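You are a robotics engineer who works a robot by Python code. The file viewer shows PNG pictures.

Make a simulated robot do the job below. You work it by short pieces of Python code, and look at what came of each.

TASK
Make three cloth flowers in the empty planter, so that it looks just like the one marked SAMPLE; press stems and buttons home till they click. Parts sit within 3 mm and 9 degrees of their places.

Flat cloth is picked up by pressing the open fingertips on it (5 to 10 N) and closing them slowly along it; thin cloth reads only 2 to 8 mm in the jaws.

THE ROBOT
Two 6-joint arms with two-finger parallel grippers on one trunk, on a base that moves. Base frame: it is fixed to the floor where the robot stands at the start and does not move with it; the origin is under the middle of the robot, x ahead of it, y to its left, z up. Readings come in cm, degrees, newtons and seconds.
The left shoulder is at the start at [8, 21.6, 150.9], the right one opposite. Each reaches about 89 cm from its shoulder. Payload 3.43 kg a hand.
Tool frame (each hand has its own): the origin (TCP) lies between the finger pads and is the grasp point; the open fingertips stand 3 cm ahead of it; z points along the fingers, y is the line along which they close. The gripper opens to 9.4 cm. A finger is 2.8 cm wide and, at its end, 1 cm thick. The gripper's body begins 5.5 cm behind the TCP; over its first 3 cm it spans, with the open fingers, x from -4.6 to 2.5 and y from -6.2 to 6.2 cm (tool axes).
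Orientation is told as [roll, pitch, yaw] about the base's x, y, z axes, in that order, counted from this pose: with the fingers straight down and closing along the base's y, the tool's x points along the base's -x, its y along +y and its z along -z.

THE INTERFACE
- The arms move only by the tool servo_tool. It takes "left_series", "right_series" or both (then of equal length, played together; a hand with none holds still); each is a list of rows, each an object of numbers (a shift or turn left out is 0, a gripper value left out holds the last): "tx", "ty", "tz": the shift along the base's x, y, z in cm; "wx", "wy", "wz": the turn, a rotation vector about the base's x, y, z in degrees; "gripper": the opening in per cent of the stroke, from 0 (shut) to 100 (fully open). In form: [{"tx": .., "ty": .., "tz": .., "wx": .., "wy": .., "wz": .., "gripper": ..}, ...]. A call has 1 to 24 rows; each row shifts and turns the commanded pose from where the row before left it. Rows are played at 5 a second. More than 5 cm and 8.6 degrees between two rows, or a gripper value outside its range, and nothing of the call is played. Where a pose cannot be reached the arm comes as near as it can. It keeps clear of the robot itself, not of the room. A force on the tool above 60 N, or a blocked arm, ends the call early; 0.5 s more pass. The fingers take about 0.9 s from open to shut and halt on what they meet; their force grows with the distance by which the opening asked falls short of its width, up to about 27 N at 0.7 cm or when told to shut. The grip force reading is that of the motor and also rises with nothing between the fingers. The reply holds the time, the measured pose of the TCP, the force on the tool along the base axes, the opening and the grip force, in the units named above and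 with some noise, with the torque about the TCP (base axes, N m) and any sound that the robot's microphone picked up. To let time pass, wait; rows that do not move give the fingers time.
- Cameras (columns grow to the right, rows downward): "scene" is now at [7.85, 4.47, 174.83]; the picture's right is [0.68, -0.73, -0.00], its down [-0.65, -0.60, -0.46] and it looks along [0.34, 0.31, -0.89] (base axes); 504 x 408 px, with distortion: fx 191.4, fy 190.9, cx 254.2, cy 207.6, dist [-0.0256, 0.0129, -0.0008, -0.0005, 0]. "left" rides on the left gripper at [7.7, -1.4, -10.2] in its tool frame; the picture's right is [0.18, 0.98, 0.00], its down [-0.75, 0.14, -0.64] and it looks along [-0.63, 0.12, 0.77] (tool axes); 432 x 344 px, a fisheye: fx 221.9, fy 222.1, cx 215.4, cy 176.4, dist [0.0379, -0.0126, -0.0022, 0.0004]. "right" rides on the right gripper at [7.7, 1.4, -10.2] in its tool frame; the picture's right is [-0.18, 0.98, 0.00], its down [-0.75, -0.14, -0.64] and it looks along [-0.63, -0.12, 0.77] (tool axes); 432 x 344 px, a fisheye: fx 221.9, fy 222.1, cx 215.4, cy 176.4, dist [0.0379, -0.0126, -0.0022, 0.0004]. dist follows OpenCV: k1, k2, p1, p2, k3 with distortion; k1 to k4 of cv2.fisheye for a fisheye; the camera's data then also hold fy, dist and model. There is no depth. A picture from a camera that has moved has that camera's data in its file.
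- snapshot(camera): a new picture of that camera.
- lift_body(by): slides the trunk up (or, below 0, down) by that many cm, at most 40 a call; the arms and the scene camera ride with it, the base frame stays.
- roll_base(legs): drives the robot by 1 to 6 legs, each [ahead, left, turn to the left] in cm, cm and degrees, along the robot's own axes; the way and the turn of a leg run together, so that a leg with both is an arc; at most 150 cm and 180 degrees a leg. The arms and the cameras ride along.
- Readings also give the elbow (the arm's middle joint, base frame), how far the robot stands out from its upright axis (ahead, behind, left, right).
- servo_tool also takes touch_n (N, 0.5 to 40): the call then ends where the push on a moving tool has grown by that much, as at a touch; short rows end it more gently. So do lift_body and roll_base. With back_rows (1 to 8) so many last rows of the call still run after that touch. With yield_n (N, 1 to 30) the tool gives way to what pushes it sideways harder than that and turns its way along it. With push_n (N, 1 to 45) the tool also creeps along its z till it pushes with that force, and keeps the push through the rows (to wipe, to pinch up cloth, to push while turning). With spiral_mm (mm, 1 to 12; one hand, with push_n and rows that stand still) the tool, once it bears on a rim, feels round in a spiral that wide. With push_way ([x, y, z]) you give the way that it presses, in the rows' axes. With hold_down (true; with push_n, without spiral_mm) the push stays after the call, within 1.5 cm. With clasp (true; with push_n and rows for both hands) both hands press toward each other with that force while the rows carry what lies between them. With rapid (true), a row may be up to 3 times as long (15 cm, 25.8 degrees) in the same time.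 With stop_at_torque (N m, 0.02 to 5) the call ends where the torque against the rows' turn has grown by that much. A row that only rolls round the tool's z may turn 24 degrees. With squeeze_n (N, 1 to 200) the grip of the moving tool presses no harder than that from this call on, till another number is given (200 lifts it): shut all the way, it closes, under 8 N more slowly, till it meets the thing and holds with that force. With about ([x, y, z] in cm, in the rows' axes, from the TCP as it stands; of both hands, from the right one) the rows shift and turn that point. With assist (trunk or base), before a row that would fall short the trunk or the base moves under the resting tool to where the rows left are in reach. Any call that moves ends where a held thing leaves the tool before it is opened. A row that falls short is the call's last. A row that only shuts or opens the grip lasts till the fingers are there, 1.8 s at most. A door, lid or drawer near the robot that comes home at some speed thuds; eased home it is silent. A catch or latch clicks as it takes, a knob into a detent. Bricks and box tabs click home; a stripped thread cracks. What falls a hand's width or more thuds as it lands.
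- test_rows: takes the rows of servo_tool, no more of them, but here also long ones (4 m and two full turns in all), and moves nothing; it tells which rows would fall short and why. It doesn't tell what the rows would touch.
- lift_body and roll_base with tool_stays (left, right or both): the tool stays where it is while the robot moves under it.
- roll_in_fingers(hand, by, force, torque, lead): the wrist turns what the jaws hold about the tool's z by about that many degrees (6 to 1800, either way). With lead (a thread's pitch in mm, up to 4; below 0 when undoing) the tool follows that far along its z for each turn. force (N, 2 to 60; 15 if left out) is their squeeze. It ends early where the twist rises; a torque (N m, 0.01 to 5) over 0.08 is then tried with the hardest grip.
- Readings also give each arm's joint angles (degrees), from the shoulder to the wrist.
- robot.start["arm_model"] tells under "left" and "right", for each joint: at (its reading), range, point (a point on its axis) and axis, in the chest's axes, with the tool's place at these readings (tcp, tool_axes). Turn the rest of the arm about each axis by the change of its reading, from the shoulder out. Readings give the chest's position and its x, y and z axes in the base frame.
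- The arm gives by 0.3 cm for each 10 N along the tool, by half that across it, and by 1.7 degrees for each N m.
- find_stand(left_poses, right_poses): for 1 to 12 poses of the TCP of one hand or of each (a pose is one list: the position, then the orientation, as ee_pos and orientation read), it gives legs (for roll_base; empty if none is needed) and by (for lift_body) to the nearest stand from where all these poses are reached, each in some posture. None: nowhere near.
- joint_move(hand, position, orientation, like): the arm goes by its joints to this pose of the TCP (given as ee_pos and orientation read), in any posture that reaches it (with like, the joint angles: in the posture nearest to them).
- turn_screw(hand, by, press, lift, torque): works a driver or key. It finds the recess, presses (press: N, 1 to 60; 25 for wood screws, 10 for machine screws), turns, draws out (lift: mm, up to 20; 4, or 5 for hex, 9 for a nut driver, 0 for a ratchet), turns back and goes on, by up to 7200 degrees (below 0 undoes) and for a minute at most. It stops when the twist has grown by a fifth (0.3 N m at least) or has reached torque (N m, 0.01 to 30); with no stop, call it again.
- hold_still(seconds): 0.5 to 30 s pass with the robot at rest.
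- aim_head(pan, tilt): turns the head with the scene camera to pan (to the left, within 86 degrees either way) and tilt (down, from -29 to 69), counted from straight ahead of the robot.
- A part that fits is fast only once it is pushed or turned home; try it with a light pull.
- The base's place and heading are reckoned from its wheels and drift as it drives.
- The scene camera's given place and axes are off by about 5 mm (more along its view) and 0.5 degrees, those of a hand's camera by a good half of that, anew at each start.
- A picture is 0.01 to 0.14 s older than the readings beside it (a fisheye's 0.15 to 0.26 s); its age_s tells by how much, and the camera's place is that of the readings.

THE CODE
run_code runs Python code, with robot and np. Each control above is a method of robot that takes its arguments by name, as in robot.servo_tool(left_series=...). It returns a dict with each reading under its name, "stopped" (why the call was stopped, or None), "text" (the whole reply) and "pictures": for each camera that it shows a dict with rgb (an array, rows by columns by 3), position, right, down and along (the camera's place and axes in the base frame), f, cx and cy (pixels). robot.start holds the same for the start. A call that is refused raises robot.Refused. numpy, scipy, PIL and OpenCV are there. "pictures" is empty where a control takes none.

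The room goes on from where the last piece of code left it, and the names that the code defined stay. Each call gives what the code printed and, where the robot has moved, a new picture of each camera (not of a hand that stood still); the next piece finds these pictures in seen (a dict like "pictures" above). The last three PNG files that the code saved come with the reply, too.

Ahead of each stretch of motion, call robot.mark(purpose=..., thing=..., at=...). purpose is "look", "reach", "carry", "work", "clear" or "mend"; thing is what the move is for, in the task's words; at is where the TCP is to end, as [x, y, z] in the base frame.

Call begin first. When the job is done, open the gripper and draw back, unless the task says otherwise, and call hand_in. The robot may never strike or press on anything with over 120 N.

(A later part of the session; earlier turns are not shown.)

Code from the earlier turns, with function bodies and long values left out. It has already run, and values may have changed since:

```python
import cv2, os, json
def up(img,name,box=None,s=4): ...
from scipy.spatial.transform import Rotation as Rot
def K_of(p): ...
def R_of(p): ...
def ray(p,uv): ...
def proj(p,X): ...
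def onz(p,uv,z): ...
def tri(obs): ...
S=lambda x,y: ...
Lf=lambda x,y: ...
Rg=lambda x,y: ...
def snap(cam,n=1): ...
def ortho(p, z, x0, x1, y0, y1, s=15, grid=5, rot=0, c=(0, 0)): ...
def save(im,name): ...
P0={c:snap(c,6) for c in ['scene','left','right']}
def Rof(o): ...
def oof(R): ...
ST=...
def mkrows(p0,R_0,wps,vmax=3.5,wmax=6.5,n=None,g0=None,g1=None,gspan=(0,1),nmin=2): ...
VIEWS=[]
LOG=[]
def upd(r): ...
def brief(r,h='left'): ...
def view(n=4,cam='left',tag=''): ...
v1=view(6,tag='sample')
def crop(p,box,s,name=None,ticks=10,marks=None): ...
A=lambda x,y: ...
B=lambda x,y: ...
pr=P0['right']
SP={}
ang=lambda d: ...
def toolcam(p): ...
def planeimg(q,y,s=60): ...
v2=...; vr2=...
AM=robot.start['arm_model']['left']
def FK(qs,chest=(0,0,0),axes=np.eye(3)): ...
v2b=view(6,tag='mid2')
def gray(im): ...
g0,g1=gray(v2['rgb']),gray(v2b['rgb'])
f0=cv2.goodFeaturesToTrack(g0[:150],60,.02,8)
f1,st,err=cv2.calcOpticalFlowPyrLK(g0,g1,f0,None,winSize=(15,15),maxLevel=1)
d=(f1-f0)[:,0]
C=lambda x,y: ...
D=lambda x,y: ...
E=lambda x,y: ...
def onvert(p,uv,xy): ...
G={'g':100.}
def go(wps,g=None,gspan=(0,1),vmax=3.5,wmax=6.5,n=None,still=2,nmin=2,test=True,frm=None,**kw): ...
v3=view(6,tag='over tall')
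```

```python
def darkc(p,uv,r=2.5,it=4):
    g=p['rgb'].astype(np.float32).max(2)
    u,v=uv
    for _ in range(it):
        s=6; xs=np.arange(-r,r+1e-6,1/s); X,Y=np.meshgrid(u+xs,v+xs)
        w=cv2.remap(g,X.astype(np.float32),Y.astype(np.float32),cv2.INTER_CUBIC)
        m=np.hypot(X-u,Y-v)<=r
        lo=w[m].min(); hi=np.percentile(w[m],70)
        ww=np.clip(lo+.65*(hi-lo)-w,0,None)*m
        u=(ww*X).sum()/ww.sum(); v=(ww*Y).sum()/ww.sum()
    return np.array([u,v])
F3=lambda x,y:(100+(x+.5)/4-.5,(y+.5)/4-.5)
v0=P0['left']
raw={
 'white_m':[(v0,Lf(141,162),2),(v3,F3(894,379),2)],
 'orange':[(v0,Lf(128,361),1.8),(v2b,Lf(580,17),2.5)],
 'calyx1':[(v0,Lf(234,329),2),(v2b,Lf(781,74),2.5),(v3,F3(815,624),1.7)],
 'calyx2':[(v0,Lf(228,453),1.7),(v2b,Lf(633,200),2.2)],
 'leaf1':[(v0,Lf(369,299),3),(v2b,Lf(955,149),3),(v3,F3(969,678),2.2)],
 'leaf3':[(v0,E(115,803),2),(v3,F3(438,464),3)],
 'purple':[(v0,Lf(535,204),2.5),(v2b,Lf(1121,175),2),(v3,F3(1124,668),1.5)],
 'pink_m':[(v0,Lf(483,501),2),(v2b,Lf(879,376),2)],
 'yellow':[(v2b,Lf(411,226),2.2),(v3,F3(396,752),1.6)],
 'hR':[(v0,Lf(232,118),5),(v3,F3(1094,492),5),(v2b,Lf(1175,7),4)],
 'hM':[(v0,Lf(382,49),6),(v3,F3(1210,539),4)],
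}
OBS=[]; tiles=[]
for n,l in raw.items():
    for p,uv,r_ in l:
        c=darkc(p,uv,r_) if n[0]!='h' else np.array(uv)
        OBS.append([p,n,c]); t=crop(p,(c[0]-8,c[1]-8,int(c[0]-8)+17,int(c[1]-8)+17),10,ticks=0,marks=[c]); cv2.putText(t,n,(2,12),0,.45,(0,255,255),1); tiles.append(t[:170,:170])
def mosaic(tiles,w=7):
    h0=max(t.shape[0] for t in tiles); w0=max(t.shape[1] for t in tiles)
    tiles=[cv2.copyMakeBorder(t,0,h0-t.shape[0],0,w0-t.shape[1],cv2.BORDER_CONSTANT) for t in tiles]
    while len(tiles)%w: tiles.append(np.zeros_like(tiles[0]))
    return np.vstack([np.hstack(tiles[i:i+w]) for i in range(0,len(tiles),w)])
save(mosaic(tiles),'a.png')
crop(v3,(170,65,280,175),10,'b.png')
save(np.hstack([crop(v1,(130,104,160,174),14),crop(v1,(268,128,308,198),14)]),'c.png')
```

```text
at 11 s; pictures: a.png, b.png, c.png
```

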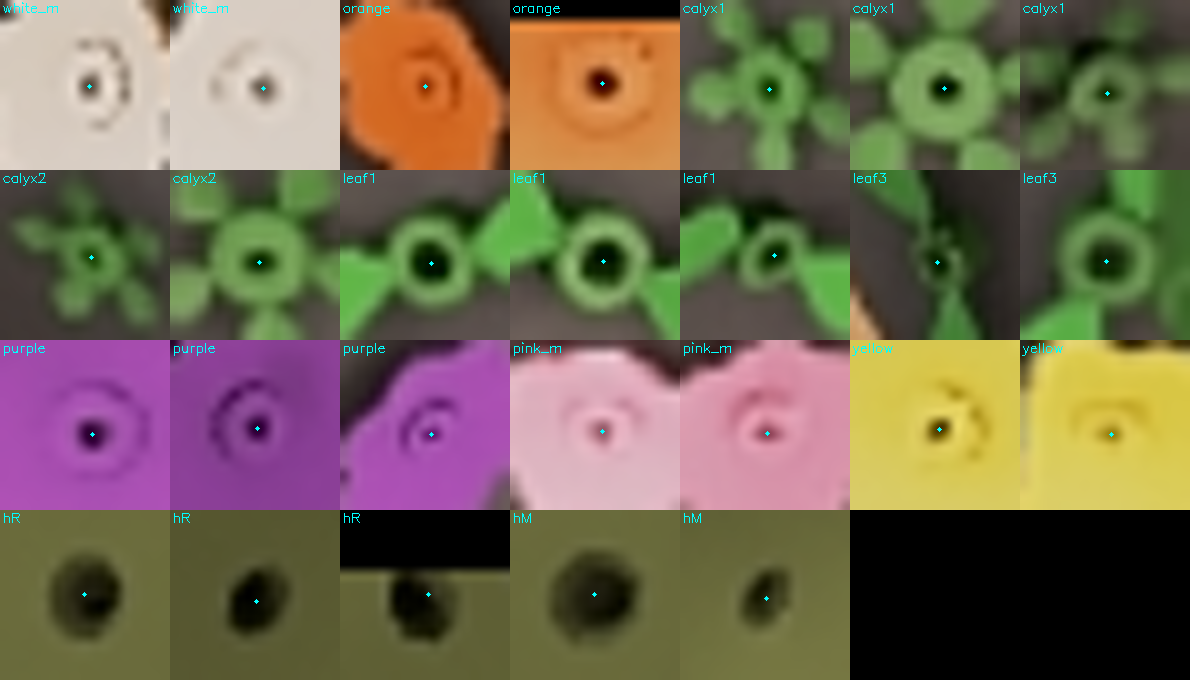

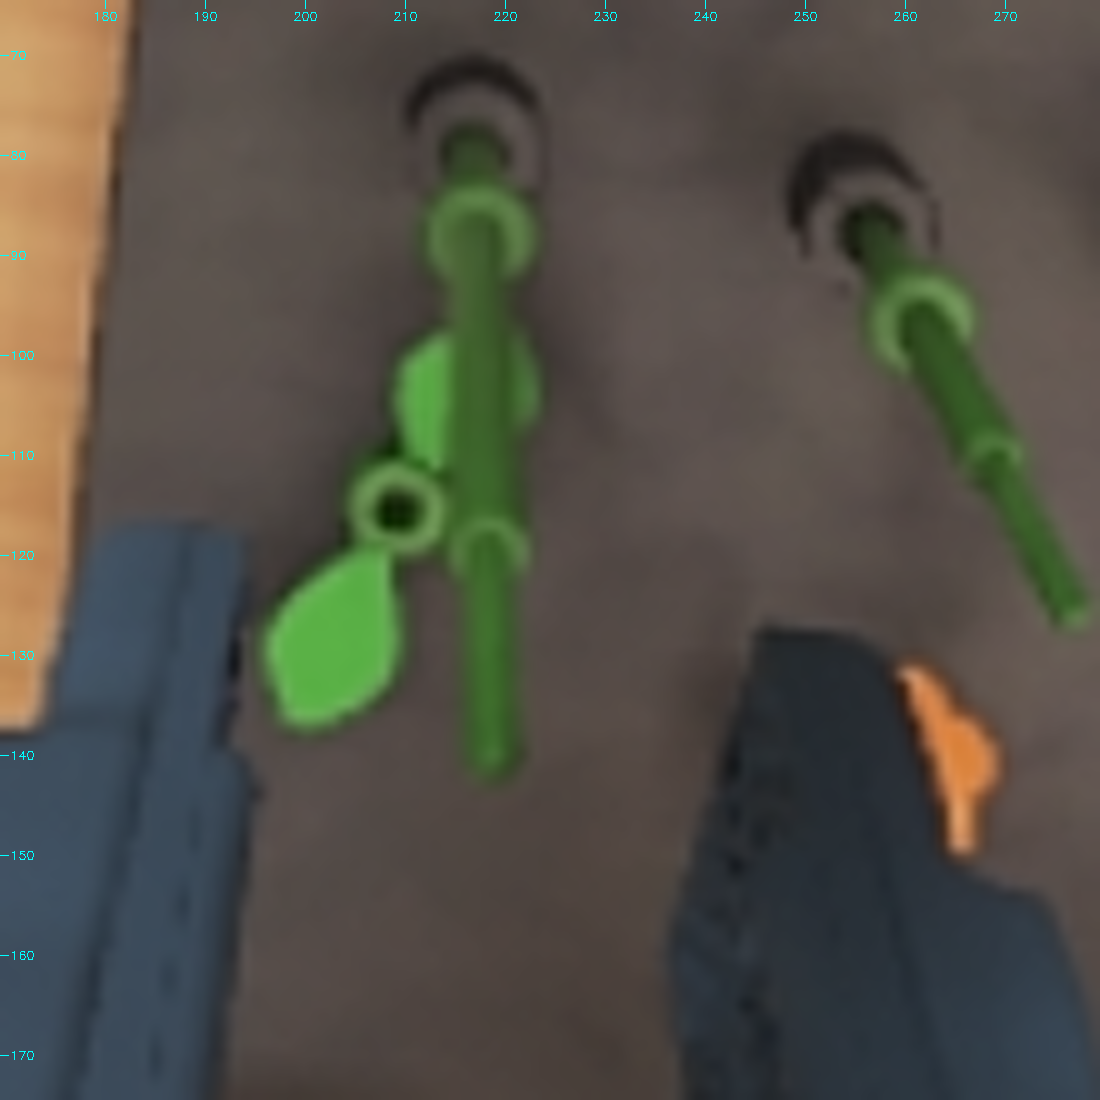

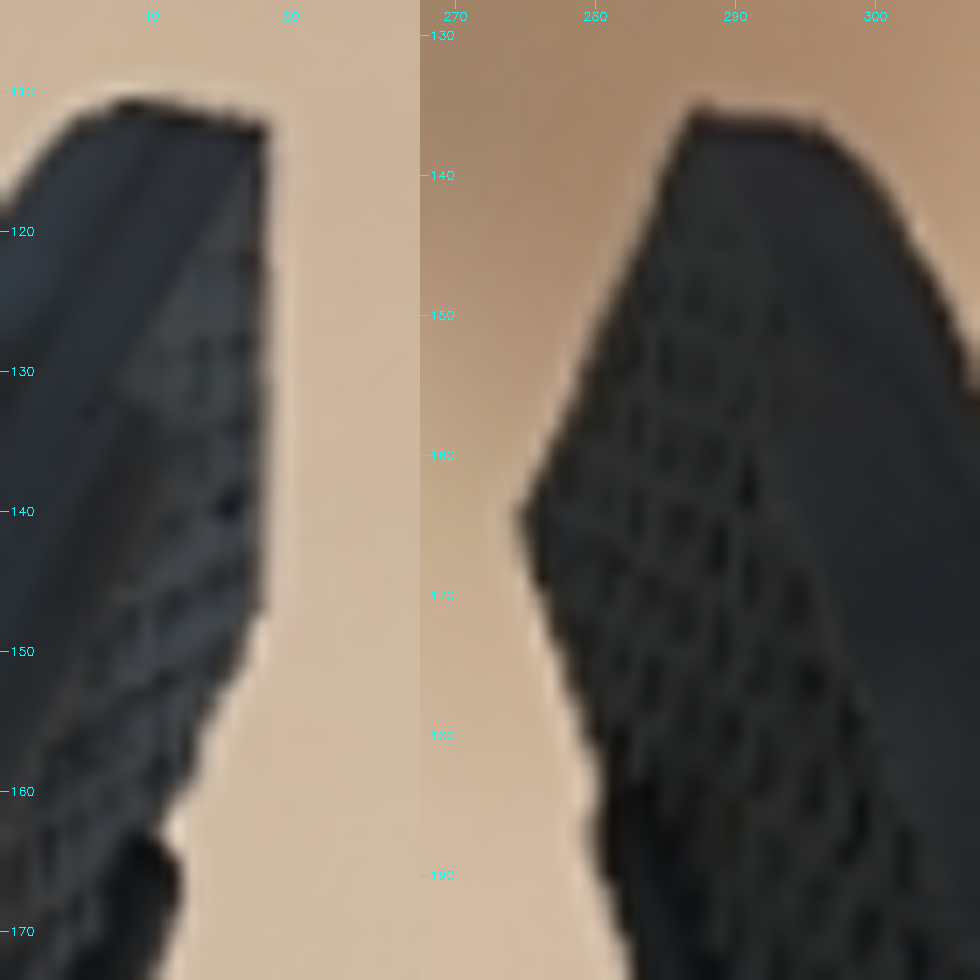

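```python
from scipy.optimize import least_squares
OBS=[o for o in OBS if not (o[1]=='hR' and o[0] is v2b)]
for o in OBS:
    if o[1]=='hR' and o[0] is v0: o[2]=o[2]+[.1,.2]
    if o[1]=='hM' and o[0] is v0: o[2]=o[2]+[.1,.3]
H3=lambda x,y:(170+(x+.5)/10-.5,65+(y+.5)/10-.5)
OBS+= [[v3,'hL',np.array(F3(1297,578))]]
OBS+= [[v2b,'shM',np.array(Lf(612,547))],[v1,'shM',np.array(A(767,166))],[v2b,'shL',np.array(Lf(727,563))],[v1,'shL',np.array(A(1131,253))],[v2b,'shR',np.array(Lf(497,531))],[v1,'shR',np.array(A(387,111))]]
OBS=[o for o in OBS if o[1]!='hL']
FING=[(9.38,1,-1,(148.6,112.0)),(9.38,1,1,(287.2,134.9)),(9.38,-1,-1,(148.2,147.5)),(9.38,-1,1,(274.3,164.2)),(3.31,1,-1,(194.2,118.0)),(3.31,1,1,(245.2,126.8)),(3.31,-1,1,(236.2,159.5))]
RN=Rot.from_euler('xyz',[-39.9,0,79.38],degrees=True).as_matrix(); TN=np.array([7.7,-1.45,-10.2])
INTR={k:v0[k] for k in ['f','fy','cx','cy','dist','model']}
def camd(pos,R,rgb=None):
    d=dict(INTR); d.update(position=pos,right=R[:,0],down=R[:,1],along=R[:,2],rgb=rgb); return d
rv=lambda v:Rot.from_rotvec(v,degrees=True).as_matrix()
lg=lambda R:Rot.from_matrix(R).as_rotvec(degrees=True)
HE=dict(t=TN.copy(),R=RN.copy(),tg=TN.copy(),Rg=RN.copy(),w=1.35); PT={}
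def BA(verbose=True):
    vs=[v for v in VIEWS if v['cam']=='left']
    idx={id(v):i for i,v in enumerate(vs)}
    names=sorted({o[1] for o in OBS}); names=[n for n in names if sum(o[1]==n for o in OBS)>1]
    ob=[o for o in OBS if o[1] in names]
    X0=[tri([(o[0],o[2]) for o in ob if o[1]==n])[0] for n in names]
    x0=np.r_[np.zeros(12),1.35,0,np.zeros(6*len(vs)),np.ravel(X0)]
    byv={}
    for o in ob: byv.setdefault(idx[id(o[0])],[]).append(o)
    def unpack(x):
        t=TN+x[0:3]; R=rv(x[3:6])@RN; tg=TN+x[6:9]; Rg=rv(x[9:12])@RN
        tools=[(v['tcp']+x[14+6*i:17+6*i],rv(x[17+6*i:20+6*i])@Rof(v['ori'])) for i,v in enumerate(vs)]
        return t,R,tg,Rg,tools,x[14+6*len(vs):].reshape(-1,3)
    def res(x):
        t,R,tg,Rg,tools,X=unpack(x); r=[(t-tg)/.25,lg(R@Rg.T)/.25,(tg-[7.7,-1.4,-10.2])/.04,x[9:12]/.3,[(x[12]-1.38)/.08,x[13]/.06]]
        for i,v in enumerate(vs):
            p,Rt=tools[i]
            r+=[x[14+6*i:17+6*i]/.07,x[17+6*i:20+6*i]/.08,(p+Rt@tg-v['position'])/.07,lg(Rt@Rg@R_of(v).T)/.08]
        c=camd(t,R)
        r.append(((proj(c,[(sx*x[12],sy*o/2,3+x[13]) for o,sx,sy,uv in FING])-[f[3] for f in FING])/.6).ravel())
        for i,l in byv.items():
            p,Rt=tools[i]; c=camd(p+Rt@t,Rt@R)
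            r.append(((proj(c,[X[names.index(o[1])] for o in l])-[o[2] for o in l])/np.array([o[3] if len(o)>3 else .25 for o in l])[:,None]).ravel())
        return np.concatenate(r)
    s=least_squares(res,x0,loss='soft_l1',f_scale=2)
    t,R,tg,Rg,tools,X=unpack(s.x); HE.update(t=t,R=R,tg=tg,Rg=Rg,w=s.x[12])
    sd=np.sqrt(np.diag(np.linalg.inv(s.jac.T@s.jac)))
    for v,(p,Rt) in zip(vs,tools): v['c']=camd(p+Rt@t,Rt@R,v['rgb']); v['tp']=p; v['tR']=Rt
    for n,x in zip(names,X): PT[n]=x
    if verbose:
        print('cost',s.cost,len(s.fun),'t',t,'dR',s.x[3:6],'sd',sd[:6],'tg',tg,s.x[9:12],'w',s.x[12:14])
        print('fing',(proj(camd(t,R),[(sx*s.x[12],sy*o/2,3+s.x[13]) for o,sx,sy,uv in FING])-[f[3] for f in FING]).ravel())
        for i,v in enumerate(vs): print(v['tag'],s.x[14+6*i:20+6*i],'rms px',np.sqrt(np.mean([np.sum((proj(v['c'],PT[o[1]])[0]-o[2])**2) for o in byv.get(i,[])] or [0])).round(2))
        for n in names: print(n,PT[n])
BA()
ct=camd(HE['t'],HE['R'])
for n,uv in [('hold',H3(475,155)),('collar',H3(480,237)),('shoulder',H3(489,553)),('tip',H3(493,752))]:
    print(n,[onz(v3['c'],uv,z) for z in {'hold':[84.7],'collar':[88.5],'shoulder':[97.0],'tip':[100.5]}[n]])
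print('hL',onz(v3['c'],F3(1297,578),PT['hM'][2]))
```

```text
cost 17.186698514302936 138 t [  7.54  -1.43 -10.05] dR [ 0.11 -0.01  0.2 ] sd [0.06 0.04 0.08 0.15 0.19 0.09] tg [  7.68  -1.48 -10.2 ] [-0.   -0.02  0.01] w [ 1.35 -0.01]
fing [ 0.09 -0.14 -0.1   0.13 -0.16 -0.93  0.16  1.49  0.72  0.16 -0.2  -0.19 -0.67 -0.12]
start [ 0.12  0.01  0.03  0.   -0.03  0.02] rms px 0.08
sample [-0.02 -0.03  0.02 -0.01 -0.01  0.04] rms px 0.1
mid2 [ 0.04 -0.16 -0.02  0.02  0.03  0.01] rms px 0.1
over tall [-0.   -0.04 -0.04 -0.03  0.01  0.  ] rms px 0.08
calyx1 [47.88 27.35 83.19]
calyx2 [57.23 25.22 83.15]
hM [32.13 37.79 86.51]
hR [35.2  30.37 86.52]
leaf1 [45.28 36.34 83.44]
leaf3 [50.65  9.6  83.5 ]
orange [50.65 18.37 83.25]
pink_m [58.15 43.2  83.05]
purple [39.29 44.74 83.13]
shL [75.16 44.35 85.36]
shM [78.37 36.65 85.29]
shR [81.46 28.97 85.36]
white_m [37.8  21.84 83.22]
yellow [64.38 15.75 83.13]
hold [array([45.16,  7.43, 84.7 ])]
collar [array([45.13,  7.46, 88.5 ])]
shoulder [array([45.29,  7.58, 97.  ])]
tip [array([ 45.23,   7.53, 100.5 ])]
hL [29.06 45.16 86.51]
at 11 s; pictures: none, as the robot has not moved
```

```python
OBS=[o for o in OBS if not o[1].startswith('sh')]
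def fuse(p):
    """tool pose from the two readings; sets p['tp'],p['tR'],p['c']"""
    Rc=R_of(p)@HE['Rg'].T; Rr=Rof(p['ori'])
    Rt=rv(lg(Rc@Rr.T)*.5)@Rr
    tp=.5*(p['tcp']+p['position']-Rt@HE['tg'])
    p['tp']=tp; p['tR']=Rt; p['c']=camd(tp+Rt@HE['t'],Rt@HE['R'],p['rgb']); return p
def look(tag,n=6):
    p=fuse(view(n,tag=tag)); print(tag,'tool',p['tp'],oof(p['tR'])); return p
frm=lambda v:(v['tp'],oof(v['tR']))
r=go([((45.17,7.48,96.8),(0,0,22))],frm=frm(v3),vmax=2.2,g=22,still=3)
v4=look('at tall'); crop(v4,(140,20,380,220),5,'a.png',ticks=20)
```

```text
t 12.6 p [45.15, 7.36, 96.75] o [0.1, 0.1, 21.7] F [0.6, -0.5, 0.2] M [-0.01, 0.0, -0.01] open 2.11 gf 0.1 chest z 150.87 stop None ["left joints allow a turn about the tool's z of: [210.0, -130.0]"]
at tall tool [45.16  7.29 96.74] [ 0.08  0.09 21.76]
at 13 s; pictures: scene, left, a.png
```

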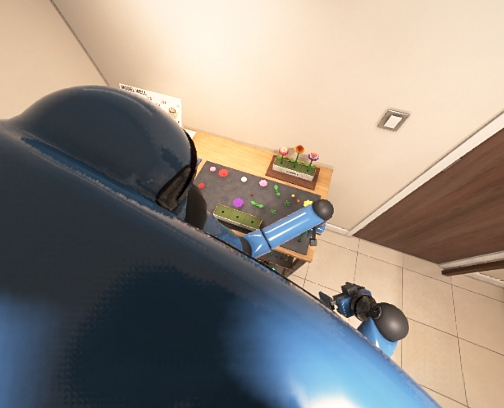

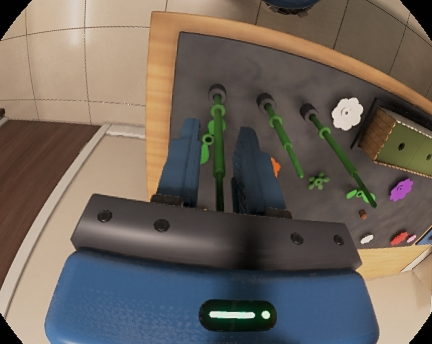

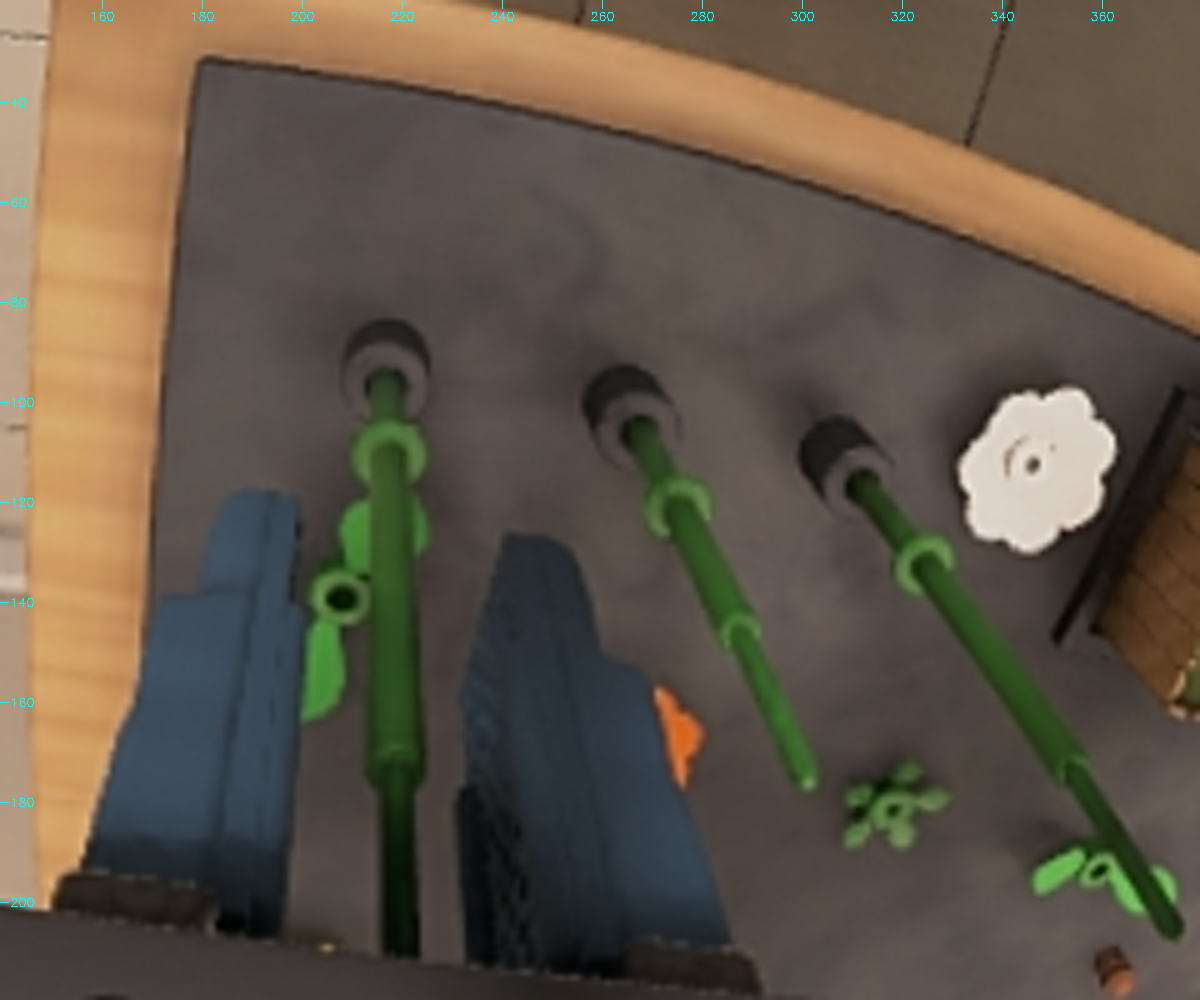

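```python
VIEWS[:]=[v for v in VIEWS if v is not v4]
r=upd(robot.hold_still(seconds=.5)); brief(r)
v4=look('at tall')
crop(v4,(190,75,350,215),8,'a.png')
for n,rr_ in [('white_m',2.5),('leaf3',3.5),('calyx1',1.8),('leaf1',2),('purple',1.5)]:
    u=proj(v4['c'],PT[n])[0]; c=darkc(v4,u,rr_); print(n,u,c); OBS.append([v4,n,c])
```

```text
t 13.1 p [45.15, 7.35, 96.76] o [0.1, 0.0, 21.7] F [0.2, 0.0, 0.5] M [-0.02, -0.01, 0.03] open 2.11 gf 0.0 chest z 150.87 stop None []
at tall tool [45.16  7.28 96.74] [ 0.07  0.04 21.76]
white_m [346.21 111.77] [346.22 112.53]
leaf3 [208.   138.82] [208.16 139.18]
calyx1 [318.64 181.24] [318.18 181.46]
leaf1 [359.78 193.35] [359.45 193.69]
purple [400.31 188.21] [400.11 188.34]
at 13 s; pictures: scene, a.png
```

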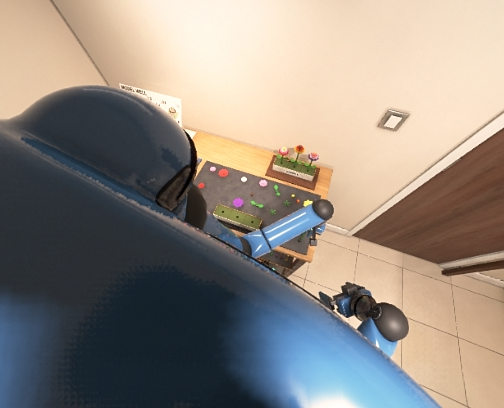

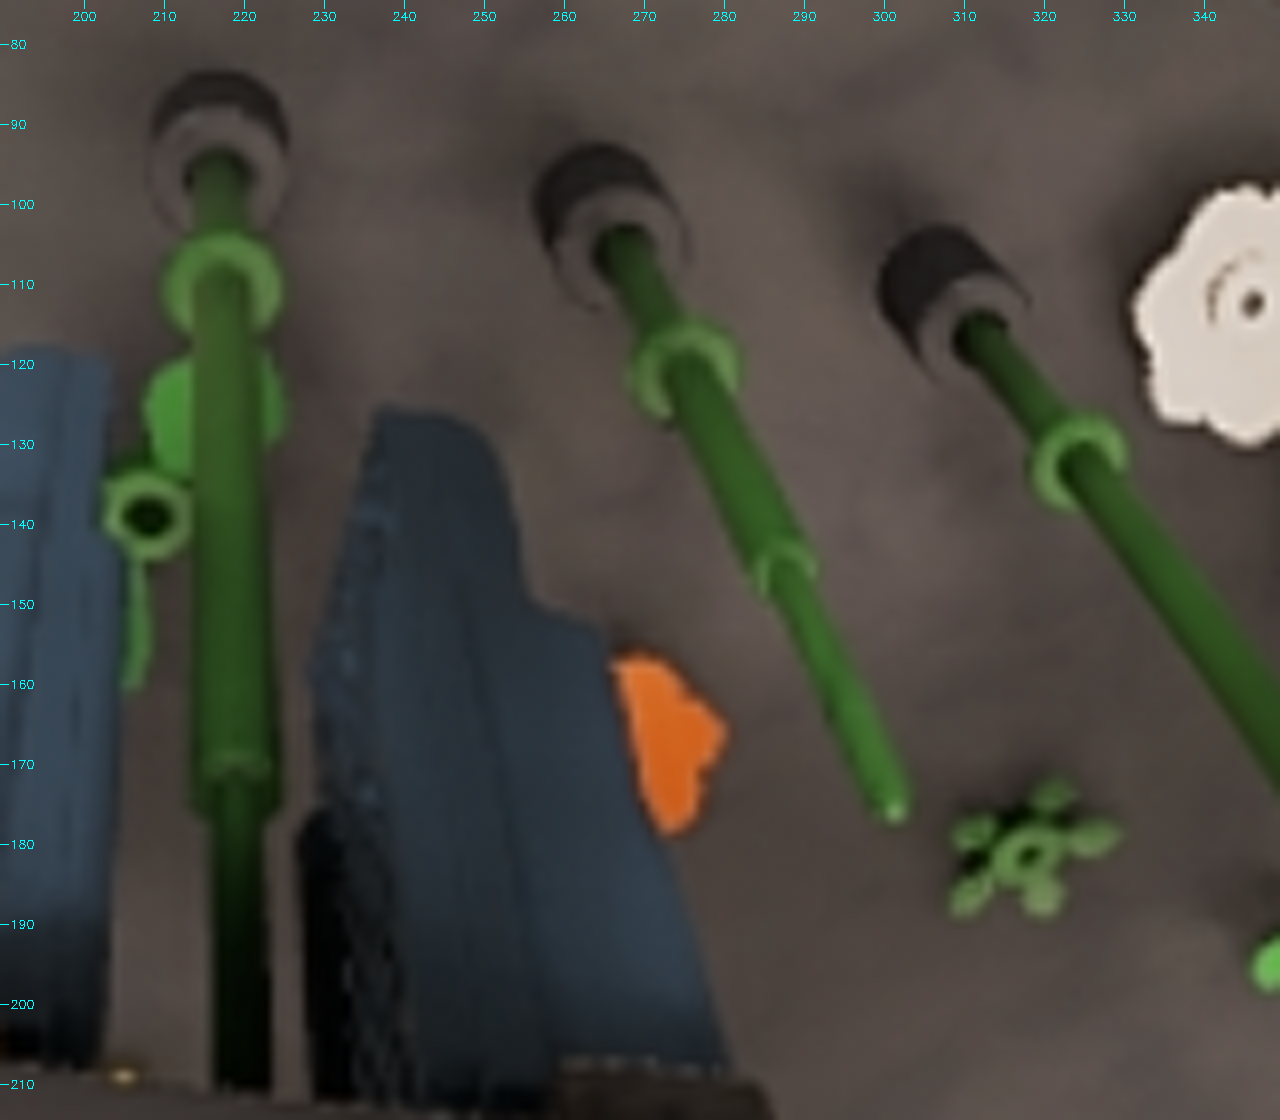

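```python
H4=lambda x,y:(190+(x+.5)/8-.5,75+(y+.5)/8-.5)
FING+=[(2.11,1,-1,H4(109,352)),(2.11,1,1,H4(376,405))]
for n,a,b in [('Ch',H3(475,155),H4(219,174)),('Cc',H3(480,237),H4(223,286)),('Cs',H3(489,553),H4(236,788)),
  ('Bh',H3(872,232),H4(624,251)),('Bc',H3(922,326),H4(685,372)),('Bs',H3(994,460),H4(785,569)),('Bt',H3(1070,606),H4(890,803)),
  ('Ah',F3(775,386),H4(980,337)),('Ac',F3(807,427),H4(1078,461))]:
    OBS+=[[v3,n,np.array(a),.35],[v4,n,np.array(b),.35]]
BA()
print('stem in tool',[v4['tR'].T@(PT[n]-v4['tp']) for n in ['Ch','Cc','Cs']])
print('tip C',onvert(v3['c'],H3(493,752),PT['Cs']))
```

```text
cost 22.85253689480069 188 t [  7.53  -1.44 -10.03] dR [ 0.12 -0.05  0.1 ] sd [0.06 0.04 0.08 0.14 0.19 0.1 ] tg [  7.68  -1.49 -10.2 ] [ 0.01  0.   -0.02] w [ 1.35 -0.01]
fing [-0.01 -0.37 -0.06  0.16 -0.31 -1.07  0.09  1.57  0.68  0.   -0.18 -0.25 -0.75 -0.11  0.94  0.89 -0.41 -0.27]
start [ 0.09  0.02  0.02  0.01 -0.03 -0.  ] rms px 0.08
sample [-0.02 -0.05  0.02 -0.02 -0.02  0.03] rms px 0.0
mid2 [ 0.04 -0.13 -0.01  0.04  0.03  0.02] rms px 0.09
over tall [ 0.03 -0.02 -0.04 -0.01  0.   -0.02] rms px 0.14
at tall [-0.02 -0.05 -0.01 -0.03  0.02  0.06] rms px 0.11
Ac [41.04 17.64 88.19]
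Ah [40.96 17.41 84.92]
Bc [43.26 12.81 87.73]
Bh [43.14 12.61 84.39]
Bs [43.16 12.65 92.45]
Bt [43.12 12.53 96.15]
Cc [45.39  7.61 87.72]
Ch [45.4   7.59 83.85]
Cs [45.41  7.66 96.8 ]
calyx1 [47.91 27.39 83.18]
calyx2 [57.25 25.27 83.16]
hM [32.15 37.8  86.5 ]
hR [35.22 30.39 86.51]
leaf1 [45.3  36.37 83.45]
leaf3 [50.68  9.66 83.5 ]
orange [50.69 18.42 83.25]
pink_m [58.14 43.25 83.06]
purple [39.29 44.76 83.12]
white_m [37.84 21.88 83.24]
yellow [64.43 15.82 83.14]
stem in tool [array([-0.37,  0.15, 12.9 ]), array([-0.37,  0.19,  9.03]), array([-0.4 ,  0.23, -0.05])]
tip C [ 45.41   7.66 100.21]
at 13 s; pictures: none, as the robot has not moved
```

```python
r=upd(robot.servo_tool(left_series=[dict(tx=.12,ty=.25,gripper=14),dict(gripper=0),dict(tx=0),dict(tx=0)])); G['g']=0; brief(r)
v5=look('grip tall'); crop(v5,(190,75,350,215),6,'a.png')
```

```text
t 14.4 p [45.06, 7.62, 96.76] o [0.0, 0.1, 21.7] F [0.6, -0.3, 0.6] M [-0.06, -0.06, -0.02] open 0.59 gf 26.8 chest z 150.87 stop None ["left joints allow a turn about the tool's z of: [210.0, -130.0]"]
grip tall tool [45.09  7.55 96.83] [ 0.06  0.04 21.7 ]
at 14 s; pictures: scene, left, a.png
```

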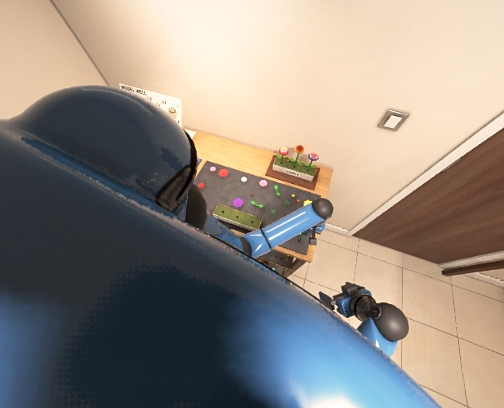

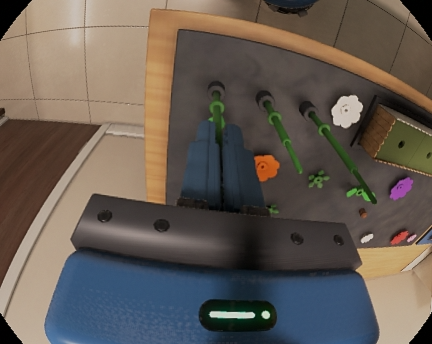

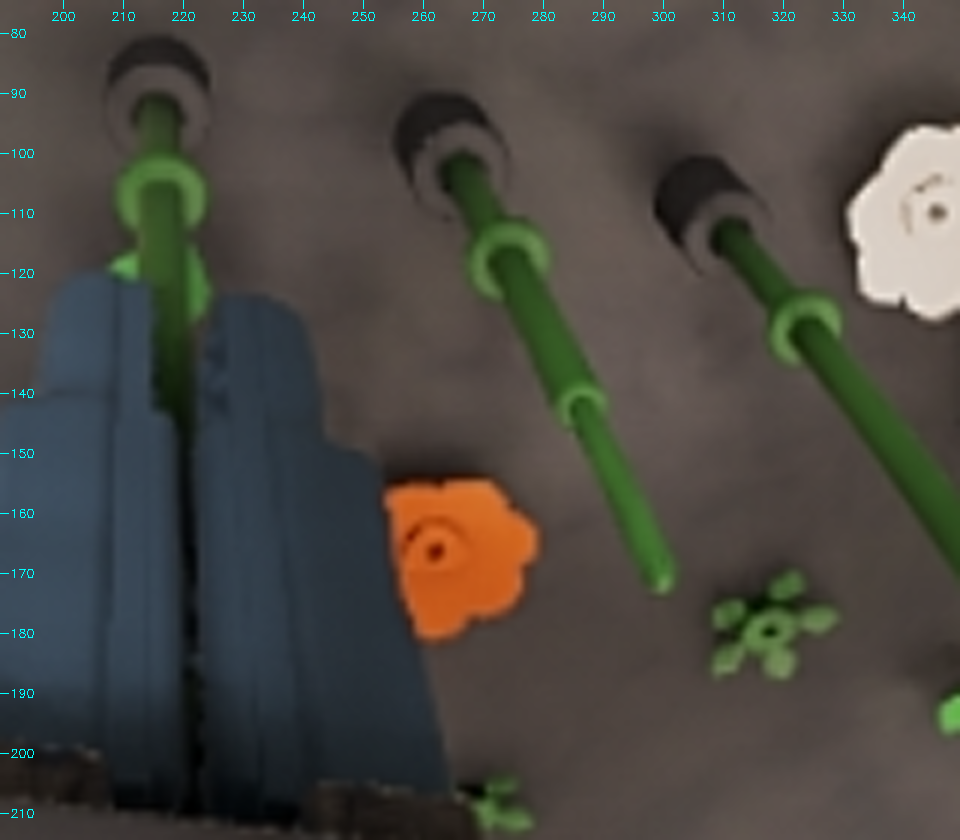

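```python
robot.mark(purpose='carry',thing='tall stem',at=[31.9,37.7,102.3])
r=go([((45.09,7.55,101.2),(0,0,21.7),1.2),((49,14,102.6),(0,0,22),4),((43,28,102.6),(0,0,22),6),((31.9,37.7,102.3),(0,0,22))],frm=frm(v5),vmax=3,still=3)
v6=look('over M'); crop(v6,(100,10,340,190),5,'a.png')
```

```text
t 18.3 p [32.24, 37.62, 102.2] o [0.1, 0.1, 21.7] F [0.3, -1.0, -0.9] M [0.02, 0.01, 0.02] open 0.59 gf 27.1 chest z 150.87 stop None ["left joints allow a turn about the tool's z of: [160.0, -180.0]"]
over M tool [ 32.14  37.61 102.19] [ 0.1   0.03 21.69]
at 18 s; pictures: scene, left, a.png
```

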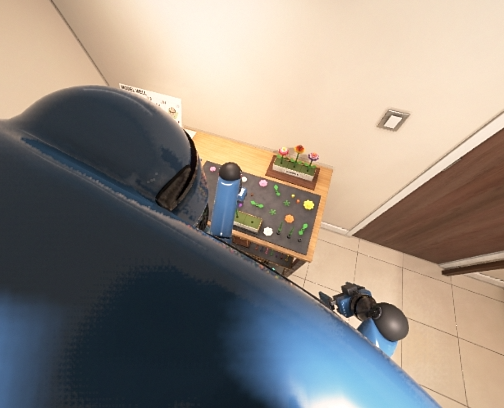

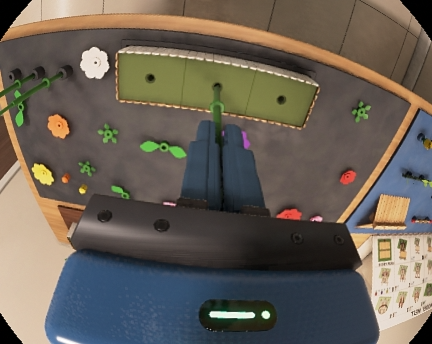

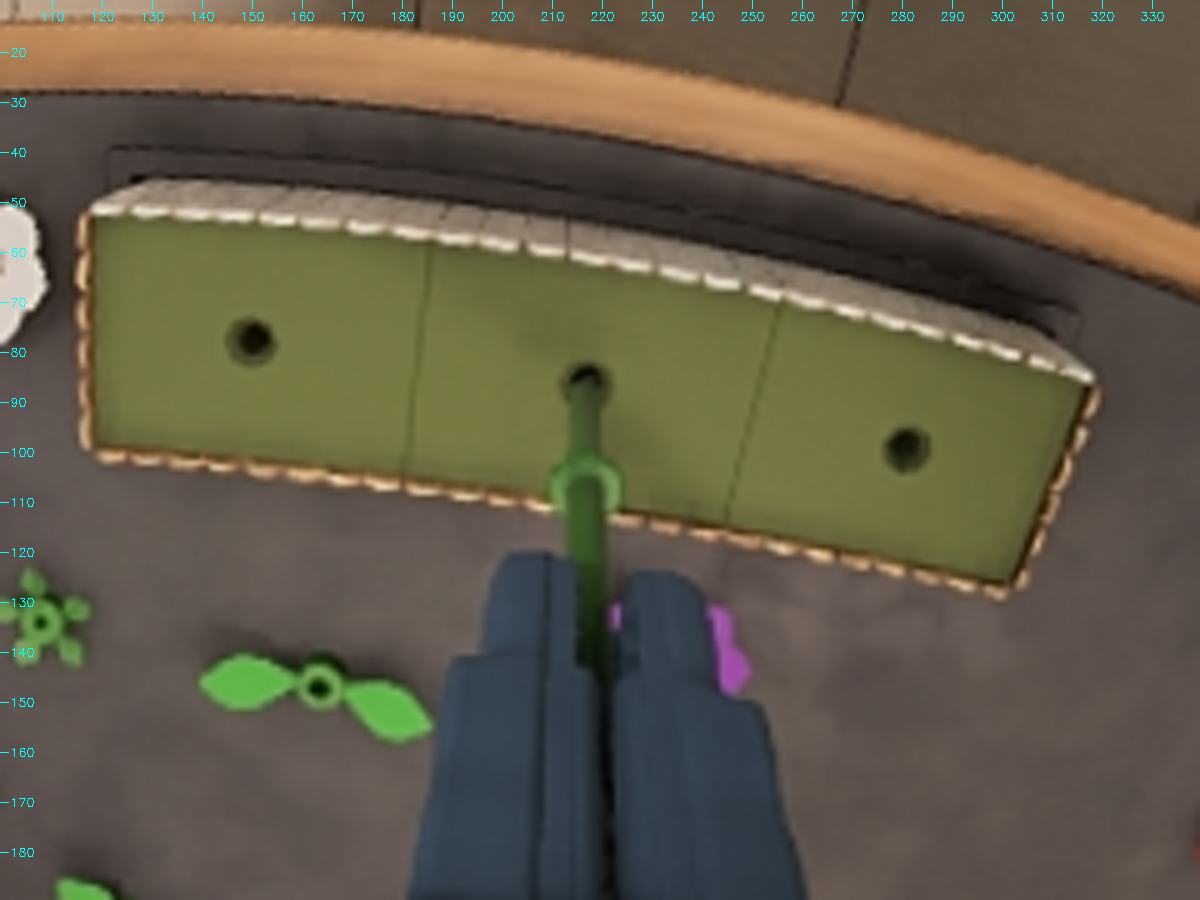

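```python
def blobc(p,uv,r=7,frac=.25):
    g=p['rgb'].astype(np.float32)[:,:,1]; u,v=uv
    for _ in range(3):
        xs=np.arange(-r,r+1e-6,.2); X,Y=np.meshgrid(u+xs,v+xs)
        w=cv2.remap(g,X.astype(np.float32),Y.astype(np.float32),cv2.INTER_CUBIC); d=np.hypot(X-u,Y-v)
        bg=np.median(w[(d>r-1)&(d<=r)]); m=(w<bg*(1-frac))&(d<r)
        u,v=X[m].mean(),Y[m].mean()
    return np.array([u,v])
H6=lambda x,y:(100+(x+.5)/5-.5,10+(y+.5)/5-.5)
marks=[]
for n,rr_ in [('white_m',2.5),('calyx1',2),('leaf1',2.6),('orange',1.8),('calyx2',1.5)]:
    u=proj(v6['c'],PT[n])[0]; c=darkc(v6,u,rr_); print(n,u,c); OBS.append([v6,n,c]); marks.append(c)
for n,u in [('hR',H6(252,341)),('hL',H6(907,450))]:
    c=blobc(v6,u,7.5,.17); print(n,u,c); OBS.append([v6,n,c]); marks.append(c)
OBS=[o for o in OBS if not (o[1] in('hR','hM') and (o[0] is v0 or o[0] is v3))]
for p,n,u,rr_ in [(v0,'hR',Lf(232,118),6.5),(v0,'hM',Lf(382,49),7),(v3,'hR',F3(1094,492),5.5),(v3,'hM',F3(1210,539),4.5),(v3,'hL',F3(1297,578),4),(v4,'hR',proj(v4['c'],PT['hR'])[0],5)]:
    c=blobc(p,u,rr_,.17); print(n,u,c); OBS.append([p,n,c])
for n,rr_ in [('white_m',2.5),('calyx1',1.8),('orange',2.2),('leaf1',2)]:
    u=proj(v5['c'],PT[n])[0]; c=darkc(v5,u,rr_); print(n,u,c); OBS.append([v5,n,c])
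BA()
crop(v6,(200,70,236,125),18,'a.png',ticks=5,marks=list(proj(v6['c'],[PT['hM'],(PT['hL']+PT['hR'])/2])))
crop(v6,(0,40,130,200),7,'b.png')
crop(v6,(320,85,400,200),8,'c.png')
```

```text
white_m [95.34 62.3 ] [95.25 62.32]
calyx1 [108.16 134.  ] [107.67 134.09]
leaf1 [163.91 147.04] [163.23 147.25]
orange [ 59.02 125.19] [ 58.71 125.24]
calyx2 [ 86.39 168.11] [ 85.97 168.25]
hR (150.0, 77.8) [149.75  77.96]
hL (281.0, 99.6) [281.    99.41]
hR (77.0, 39.0) [77.03 39.18]
hM (127.0, 16.0) [126.95  16.21]
hR (373.125, 122.625) [373.25 122.64]
hM (402.125, 134.375) [402.07 134.14]
hL (423.875, 144.125) [423.69 144.1 ]
hR [401.02 145.9 ] [400.98 145.88]
white_m [344.57 111.16] [345.72 109.94]
calyx1 [317.06 180.63] [317.86 179.84]
orange [261.6 167.7] [262.18 166.52]
leaf1 [358.62 192.89] [359.29 192.32]
cost 33.68003947072047 238 t [  7.52  -1.44 -10.04] dR [0.06 0.02 0.15] sd [0.06 0.03 0.08 0.11 0.18 0.09] tg [  7.7   -1.51 -10.2 ] [-0.01 -0.03 -0.02] w [ 1.35 -0.01]
fing [-0.04 -0.29 -0.07  0.07 -0.31 -0.98  0.14  1.49  0.67  0.03 -0.19 -0.29 -0.71 -0.14  0.93  0.9  -0.41 -0.3 ]
start [ 0.1   0.01  0.03 -0.01 -0.02 -0.01] rms px 0.11
sample [-0.01 -0.04  0.02 -0.03 -0.    0.02] rms px 0.0
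mid2 [ 0.04 -0.14 -0.02  0.01  0.04  0.01] rms px 0.09
over tall [ 0.01 -0.01 -0.05 -0.02  0.03 -0.02] rms px 0.15
at tall [-0.06 -0.05 -0.01 -0.04  0.05  0.07] rms px 0.11
grip tall [ 0.15 -0.06  0.07  0.07 -0.05 -0.01] rms px 0.14
over M [-0.13  0.02 -0.02  0.03 -0.04  0.02] rms px 0.1
Ac [41.   17.65 88.21]
Ah [40.91 17.42 84.94]
Bc [43.21 12.82 87.74]
Bh [43.09 12.63 84.39]
Bs [43.13 12.66 92.46]
Bt [43.1  12.53 96.16]
Cc [45.35  7.62 87.72]
Ch [45.35  7.6  83.84]
Cs [45.38  7.66 96.81]
calyx1 [47.86 27.38 83.19]
calyx2 [57.21 25.25 83.14]
hL [29.09 45.23 86.48]
hM [32.11 37.79 86.51]
hR [35.18 30.4  86.54]
leaf1 [45.27 36.35 83.48]
leaf3 [50.63  9.67 83.49]
orange [50.65 18.4  83.2 ]
pink_m [58.11 43.23 83.05]
purple [39.26 44.76 83.15]
white_m [37.78 21.91 83.24]
yellow [64.37 15.8  83.12]
at 18 s; pictures: a.png, b.png, c.png
```

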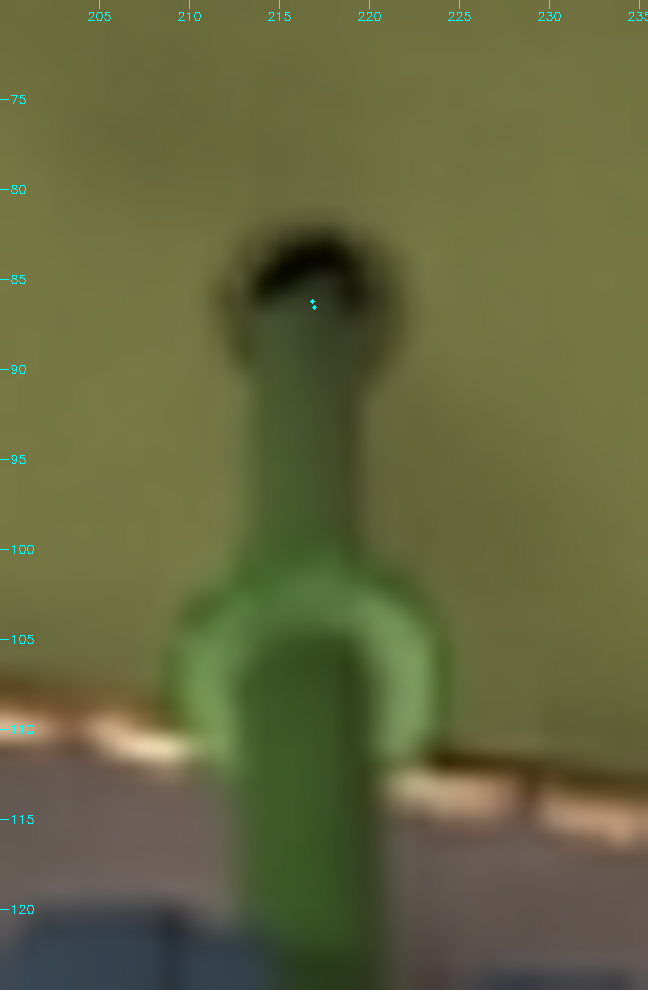

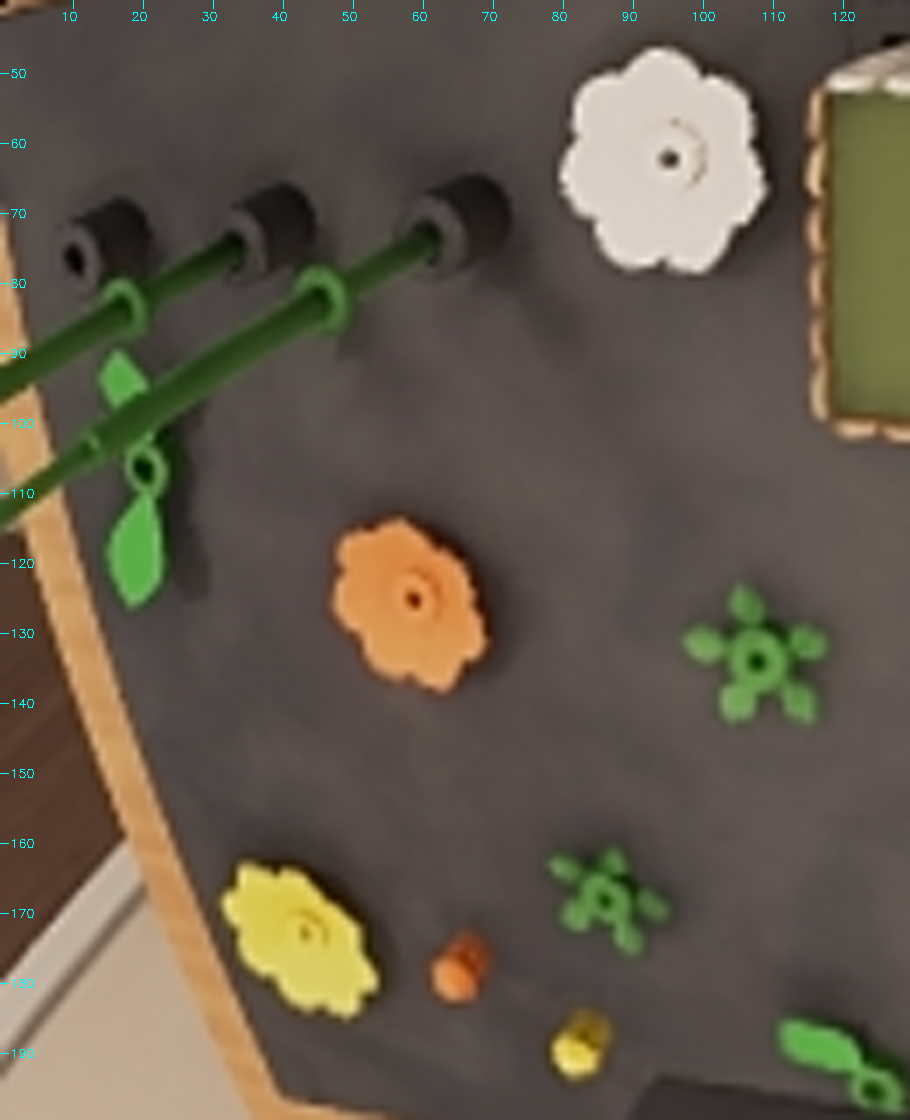

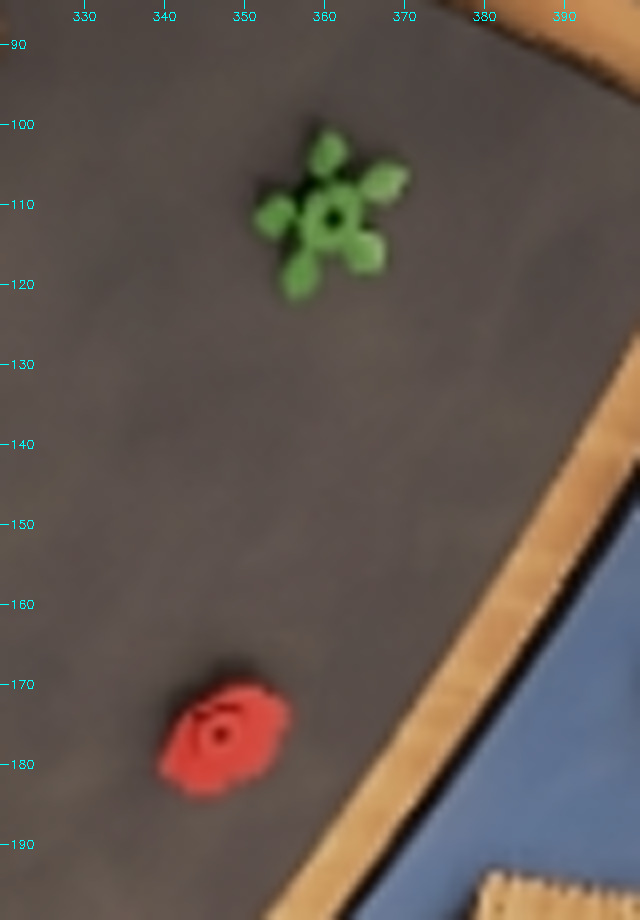

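```python
B6=lambda x,y:((x+.5)/7-.5,40+(y+.5)/7-.5)
OBS+=[[v6,'Ch',np.array(B6(76,259)),.35],[v6,'Bh',np.array(B6(236,246)),.4],[v6,'Ah',np.array(B6(431,237)),.4],[v6,'Bc',np.array(B6(123,310)),.4],[v6,'Ac',np.array(B6(322,301)),.4],[v6,'As',np.array(B6(94,447)),.4],[v4,'As',np.array([140+(1070+.5)/5-.5,20+(770+.5)/5-.5]),.4],[v3,'As',np.array(F3(887,528)),.4]]
OBS+=[[v6,'leaf3',darkc(v6,B6(145,468),2)],[v6,'yellow',darkc(v6,B6(308,932),1.3)]]
OBS+=[[v6,'red_s',darkc(v6,(347.1,176.3),1.6)],[v0,'red_s',darkc(v0,Lf(1008,189),2.2)]]
OBS+=[[v6,'obtn',np.array(B6(455,978)),.4],[v2b,'obtn',np.array(Lf(518,245)),.4],[v3,'obtn',np.array(F3(518,781)),.4],[v6,'ybtn',np.array(B6(577,1054)),.4],[v2b,'ybtn',np.array(Lf(580,292)),.4]]
OBS+=[[v0,'bbtn',np.array(Lf(481,362)),.4],[v2b,'bbtn',np.array(Lf(997,260)),.4],[v3,'bbtn',np.array(F3(992,767)),.4]]
BA()
PT['calyx3']=onz(v6['c'],darkc(v6,(361.2,111.7),2),83.15); print(PT['calyx3'])
t5=lambda X:v5['tR'].T@(X-v5['tp'])
print('holder in tool at grip',t5(PT['Ch']),t5(PT['Cc']))
ct=camd(HE['t'],HE['R'])
def ontz(uv,z): 
    d=ray(ct,uv)[0]; return ct['position']+d*(z-ct['position'][2])/d[2]
for z in [14.3,14.6]:
    f=ontz((216.5,87.8),z); print(f, v6['tp']+v6['tR']@f)
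print(ontz((216.6,107.7),t5(PT['Cc'])[2]))
print(PT['hM'],v6['tp'])
```

```text
cost 42.393843302970886 278 t [  7.52  -1.45 -10.04] dR [0.05 0.01 0.13] sd [0.05 0.03 0.08 0.11 0.17 0.09] tg [  7.7   -1.51 -10.2 ] [-0.01 -0.03 -0.02] w [ 1.35 -0.01]
fing [-0.05 -0.31 -0.06  0.09 -0.33 -1.    0.14  1.49  0.67  0.02 -0.17 -0.28 -0.71 -0.14  0.93  0.9  -0.4  -0.29]
start [ 0.1   0.01  0.02 -0.01 -0.02 -0.02] rms px 0.16
sample [-0.01 -0.04  0.02 -0.03 -0.    0.02] rms px 0.0
mid2 [ 0.05 -0.13 -0.01  0.02  0.04  0.01] rms px 0.27
over tall [ 0.01 -0.02 -0.06 -0.01  0.03 -0.03] rms px 0.22
at tall [-0.06 -0.04 -0.01 -0.05  0.04  0.06] rms px 0.17
grip tall [ 0.15 -0.06  0.07  0.07 -0.05 -0.01] rms px 0.14
over M [-0.12  0.03 -0.02  0.02 -0.02  0.06] rms px 0.19
Ac [41.01 17.68 88.16]
Ah [40.94 17.7  84.46]
As [41.07 17.8  94.65]
Bc [43.11 12.6  88.22]
Bh [43.07 12.6  84.47]
Bs [43.11 12.62 92.52]
Bt [43.08 12.5  96.2 ]
Cc [45.31  7.61 87.81]
Ch [45.19  7.49 84.42]
Cs [45.35  7.64 96.85]
bbtn [48.05 42.79 83.58]
calyx1 [47.87 27.4  83.18]
calyx2 [57.22 25.27 83.13]
hL [29.08 45.23 86.49]
hM [32.11 37.79 86.51]
hR [35.18 30.41 86.54]
leaf1 [45.27 36.36 83.48]
leaf3 [50.62  9.67 83.5 ]
obtn [62.24 21.41 83.7 ]
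orange [50.66 18.42 83.19]
pink_m [58.1  43.24 83.07]
purple [39.26 44.77 83.16]
red_s [32.75 67.93 83.03]
white_m [37.78 21.92 83.24]
ybtn [62.95 25.56 83.72]
yellow [64.39 15.82 83.09]
[22.72 58.88 83.15]
holder in tool at grip [ 0.04 -0.06 12.41] [-0.11  0.    9.02]
[ 0.15  0.02 14.3 ] [31.94 37.63 87.88]
[ 0.06  0.04 14.6 ] [32.02 37.68 87.58]
[-0.12  0.06  9.02]
[32.11 37.79 86.51] [ 32.12  37.65 102.18]
at 18 s; pictures: none, as the robot has not moved
```

```python
robot.mark(purpose='work',thing='tall stem',at=[32.22,37.78,98.2])
rows=[dict(tx=.1,ty=.13,tz=-.4)]+[dict(tz=-.45)]*9
r=upd(robot.servo_tool(left_series=rows,touch_n=6)); brief(r)
```

```text
t 20.9 p [32.14, 37.96, 98.54] o [0.1, 0.0, 21.7] F [-0.4, 0.4, 0.2] M [0.02, -0.02, 0.0] open 0.59 gf 26.5 chest z 150.86 stop stopped in row 10 (left hand): the force on the tool changed by as much as was asked; the commanded pose now lies on the row's line, as far along as the tool got ["left joints allow a turn about the tool's z of: [160.0, -180.0]", 'heard: snap', "stopped in row 10 (left hand): the force on the tool changed by as much as was asked; the commanded pose now lies on the row's line, as far along as the tool got"]
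at 21 s; pictures: scene, left
```

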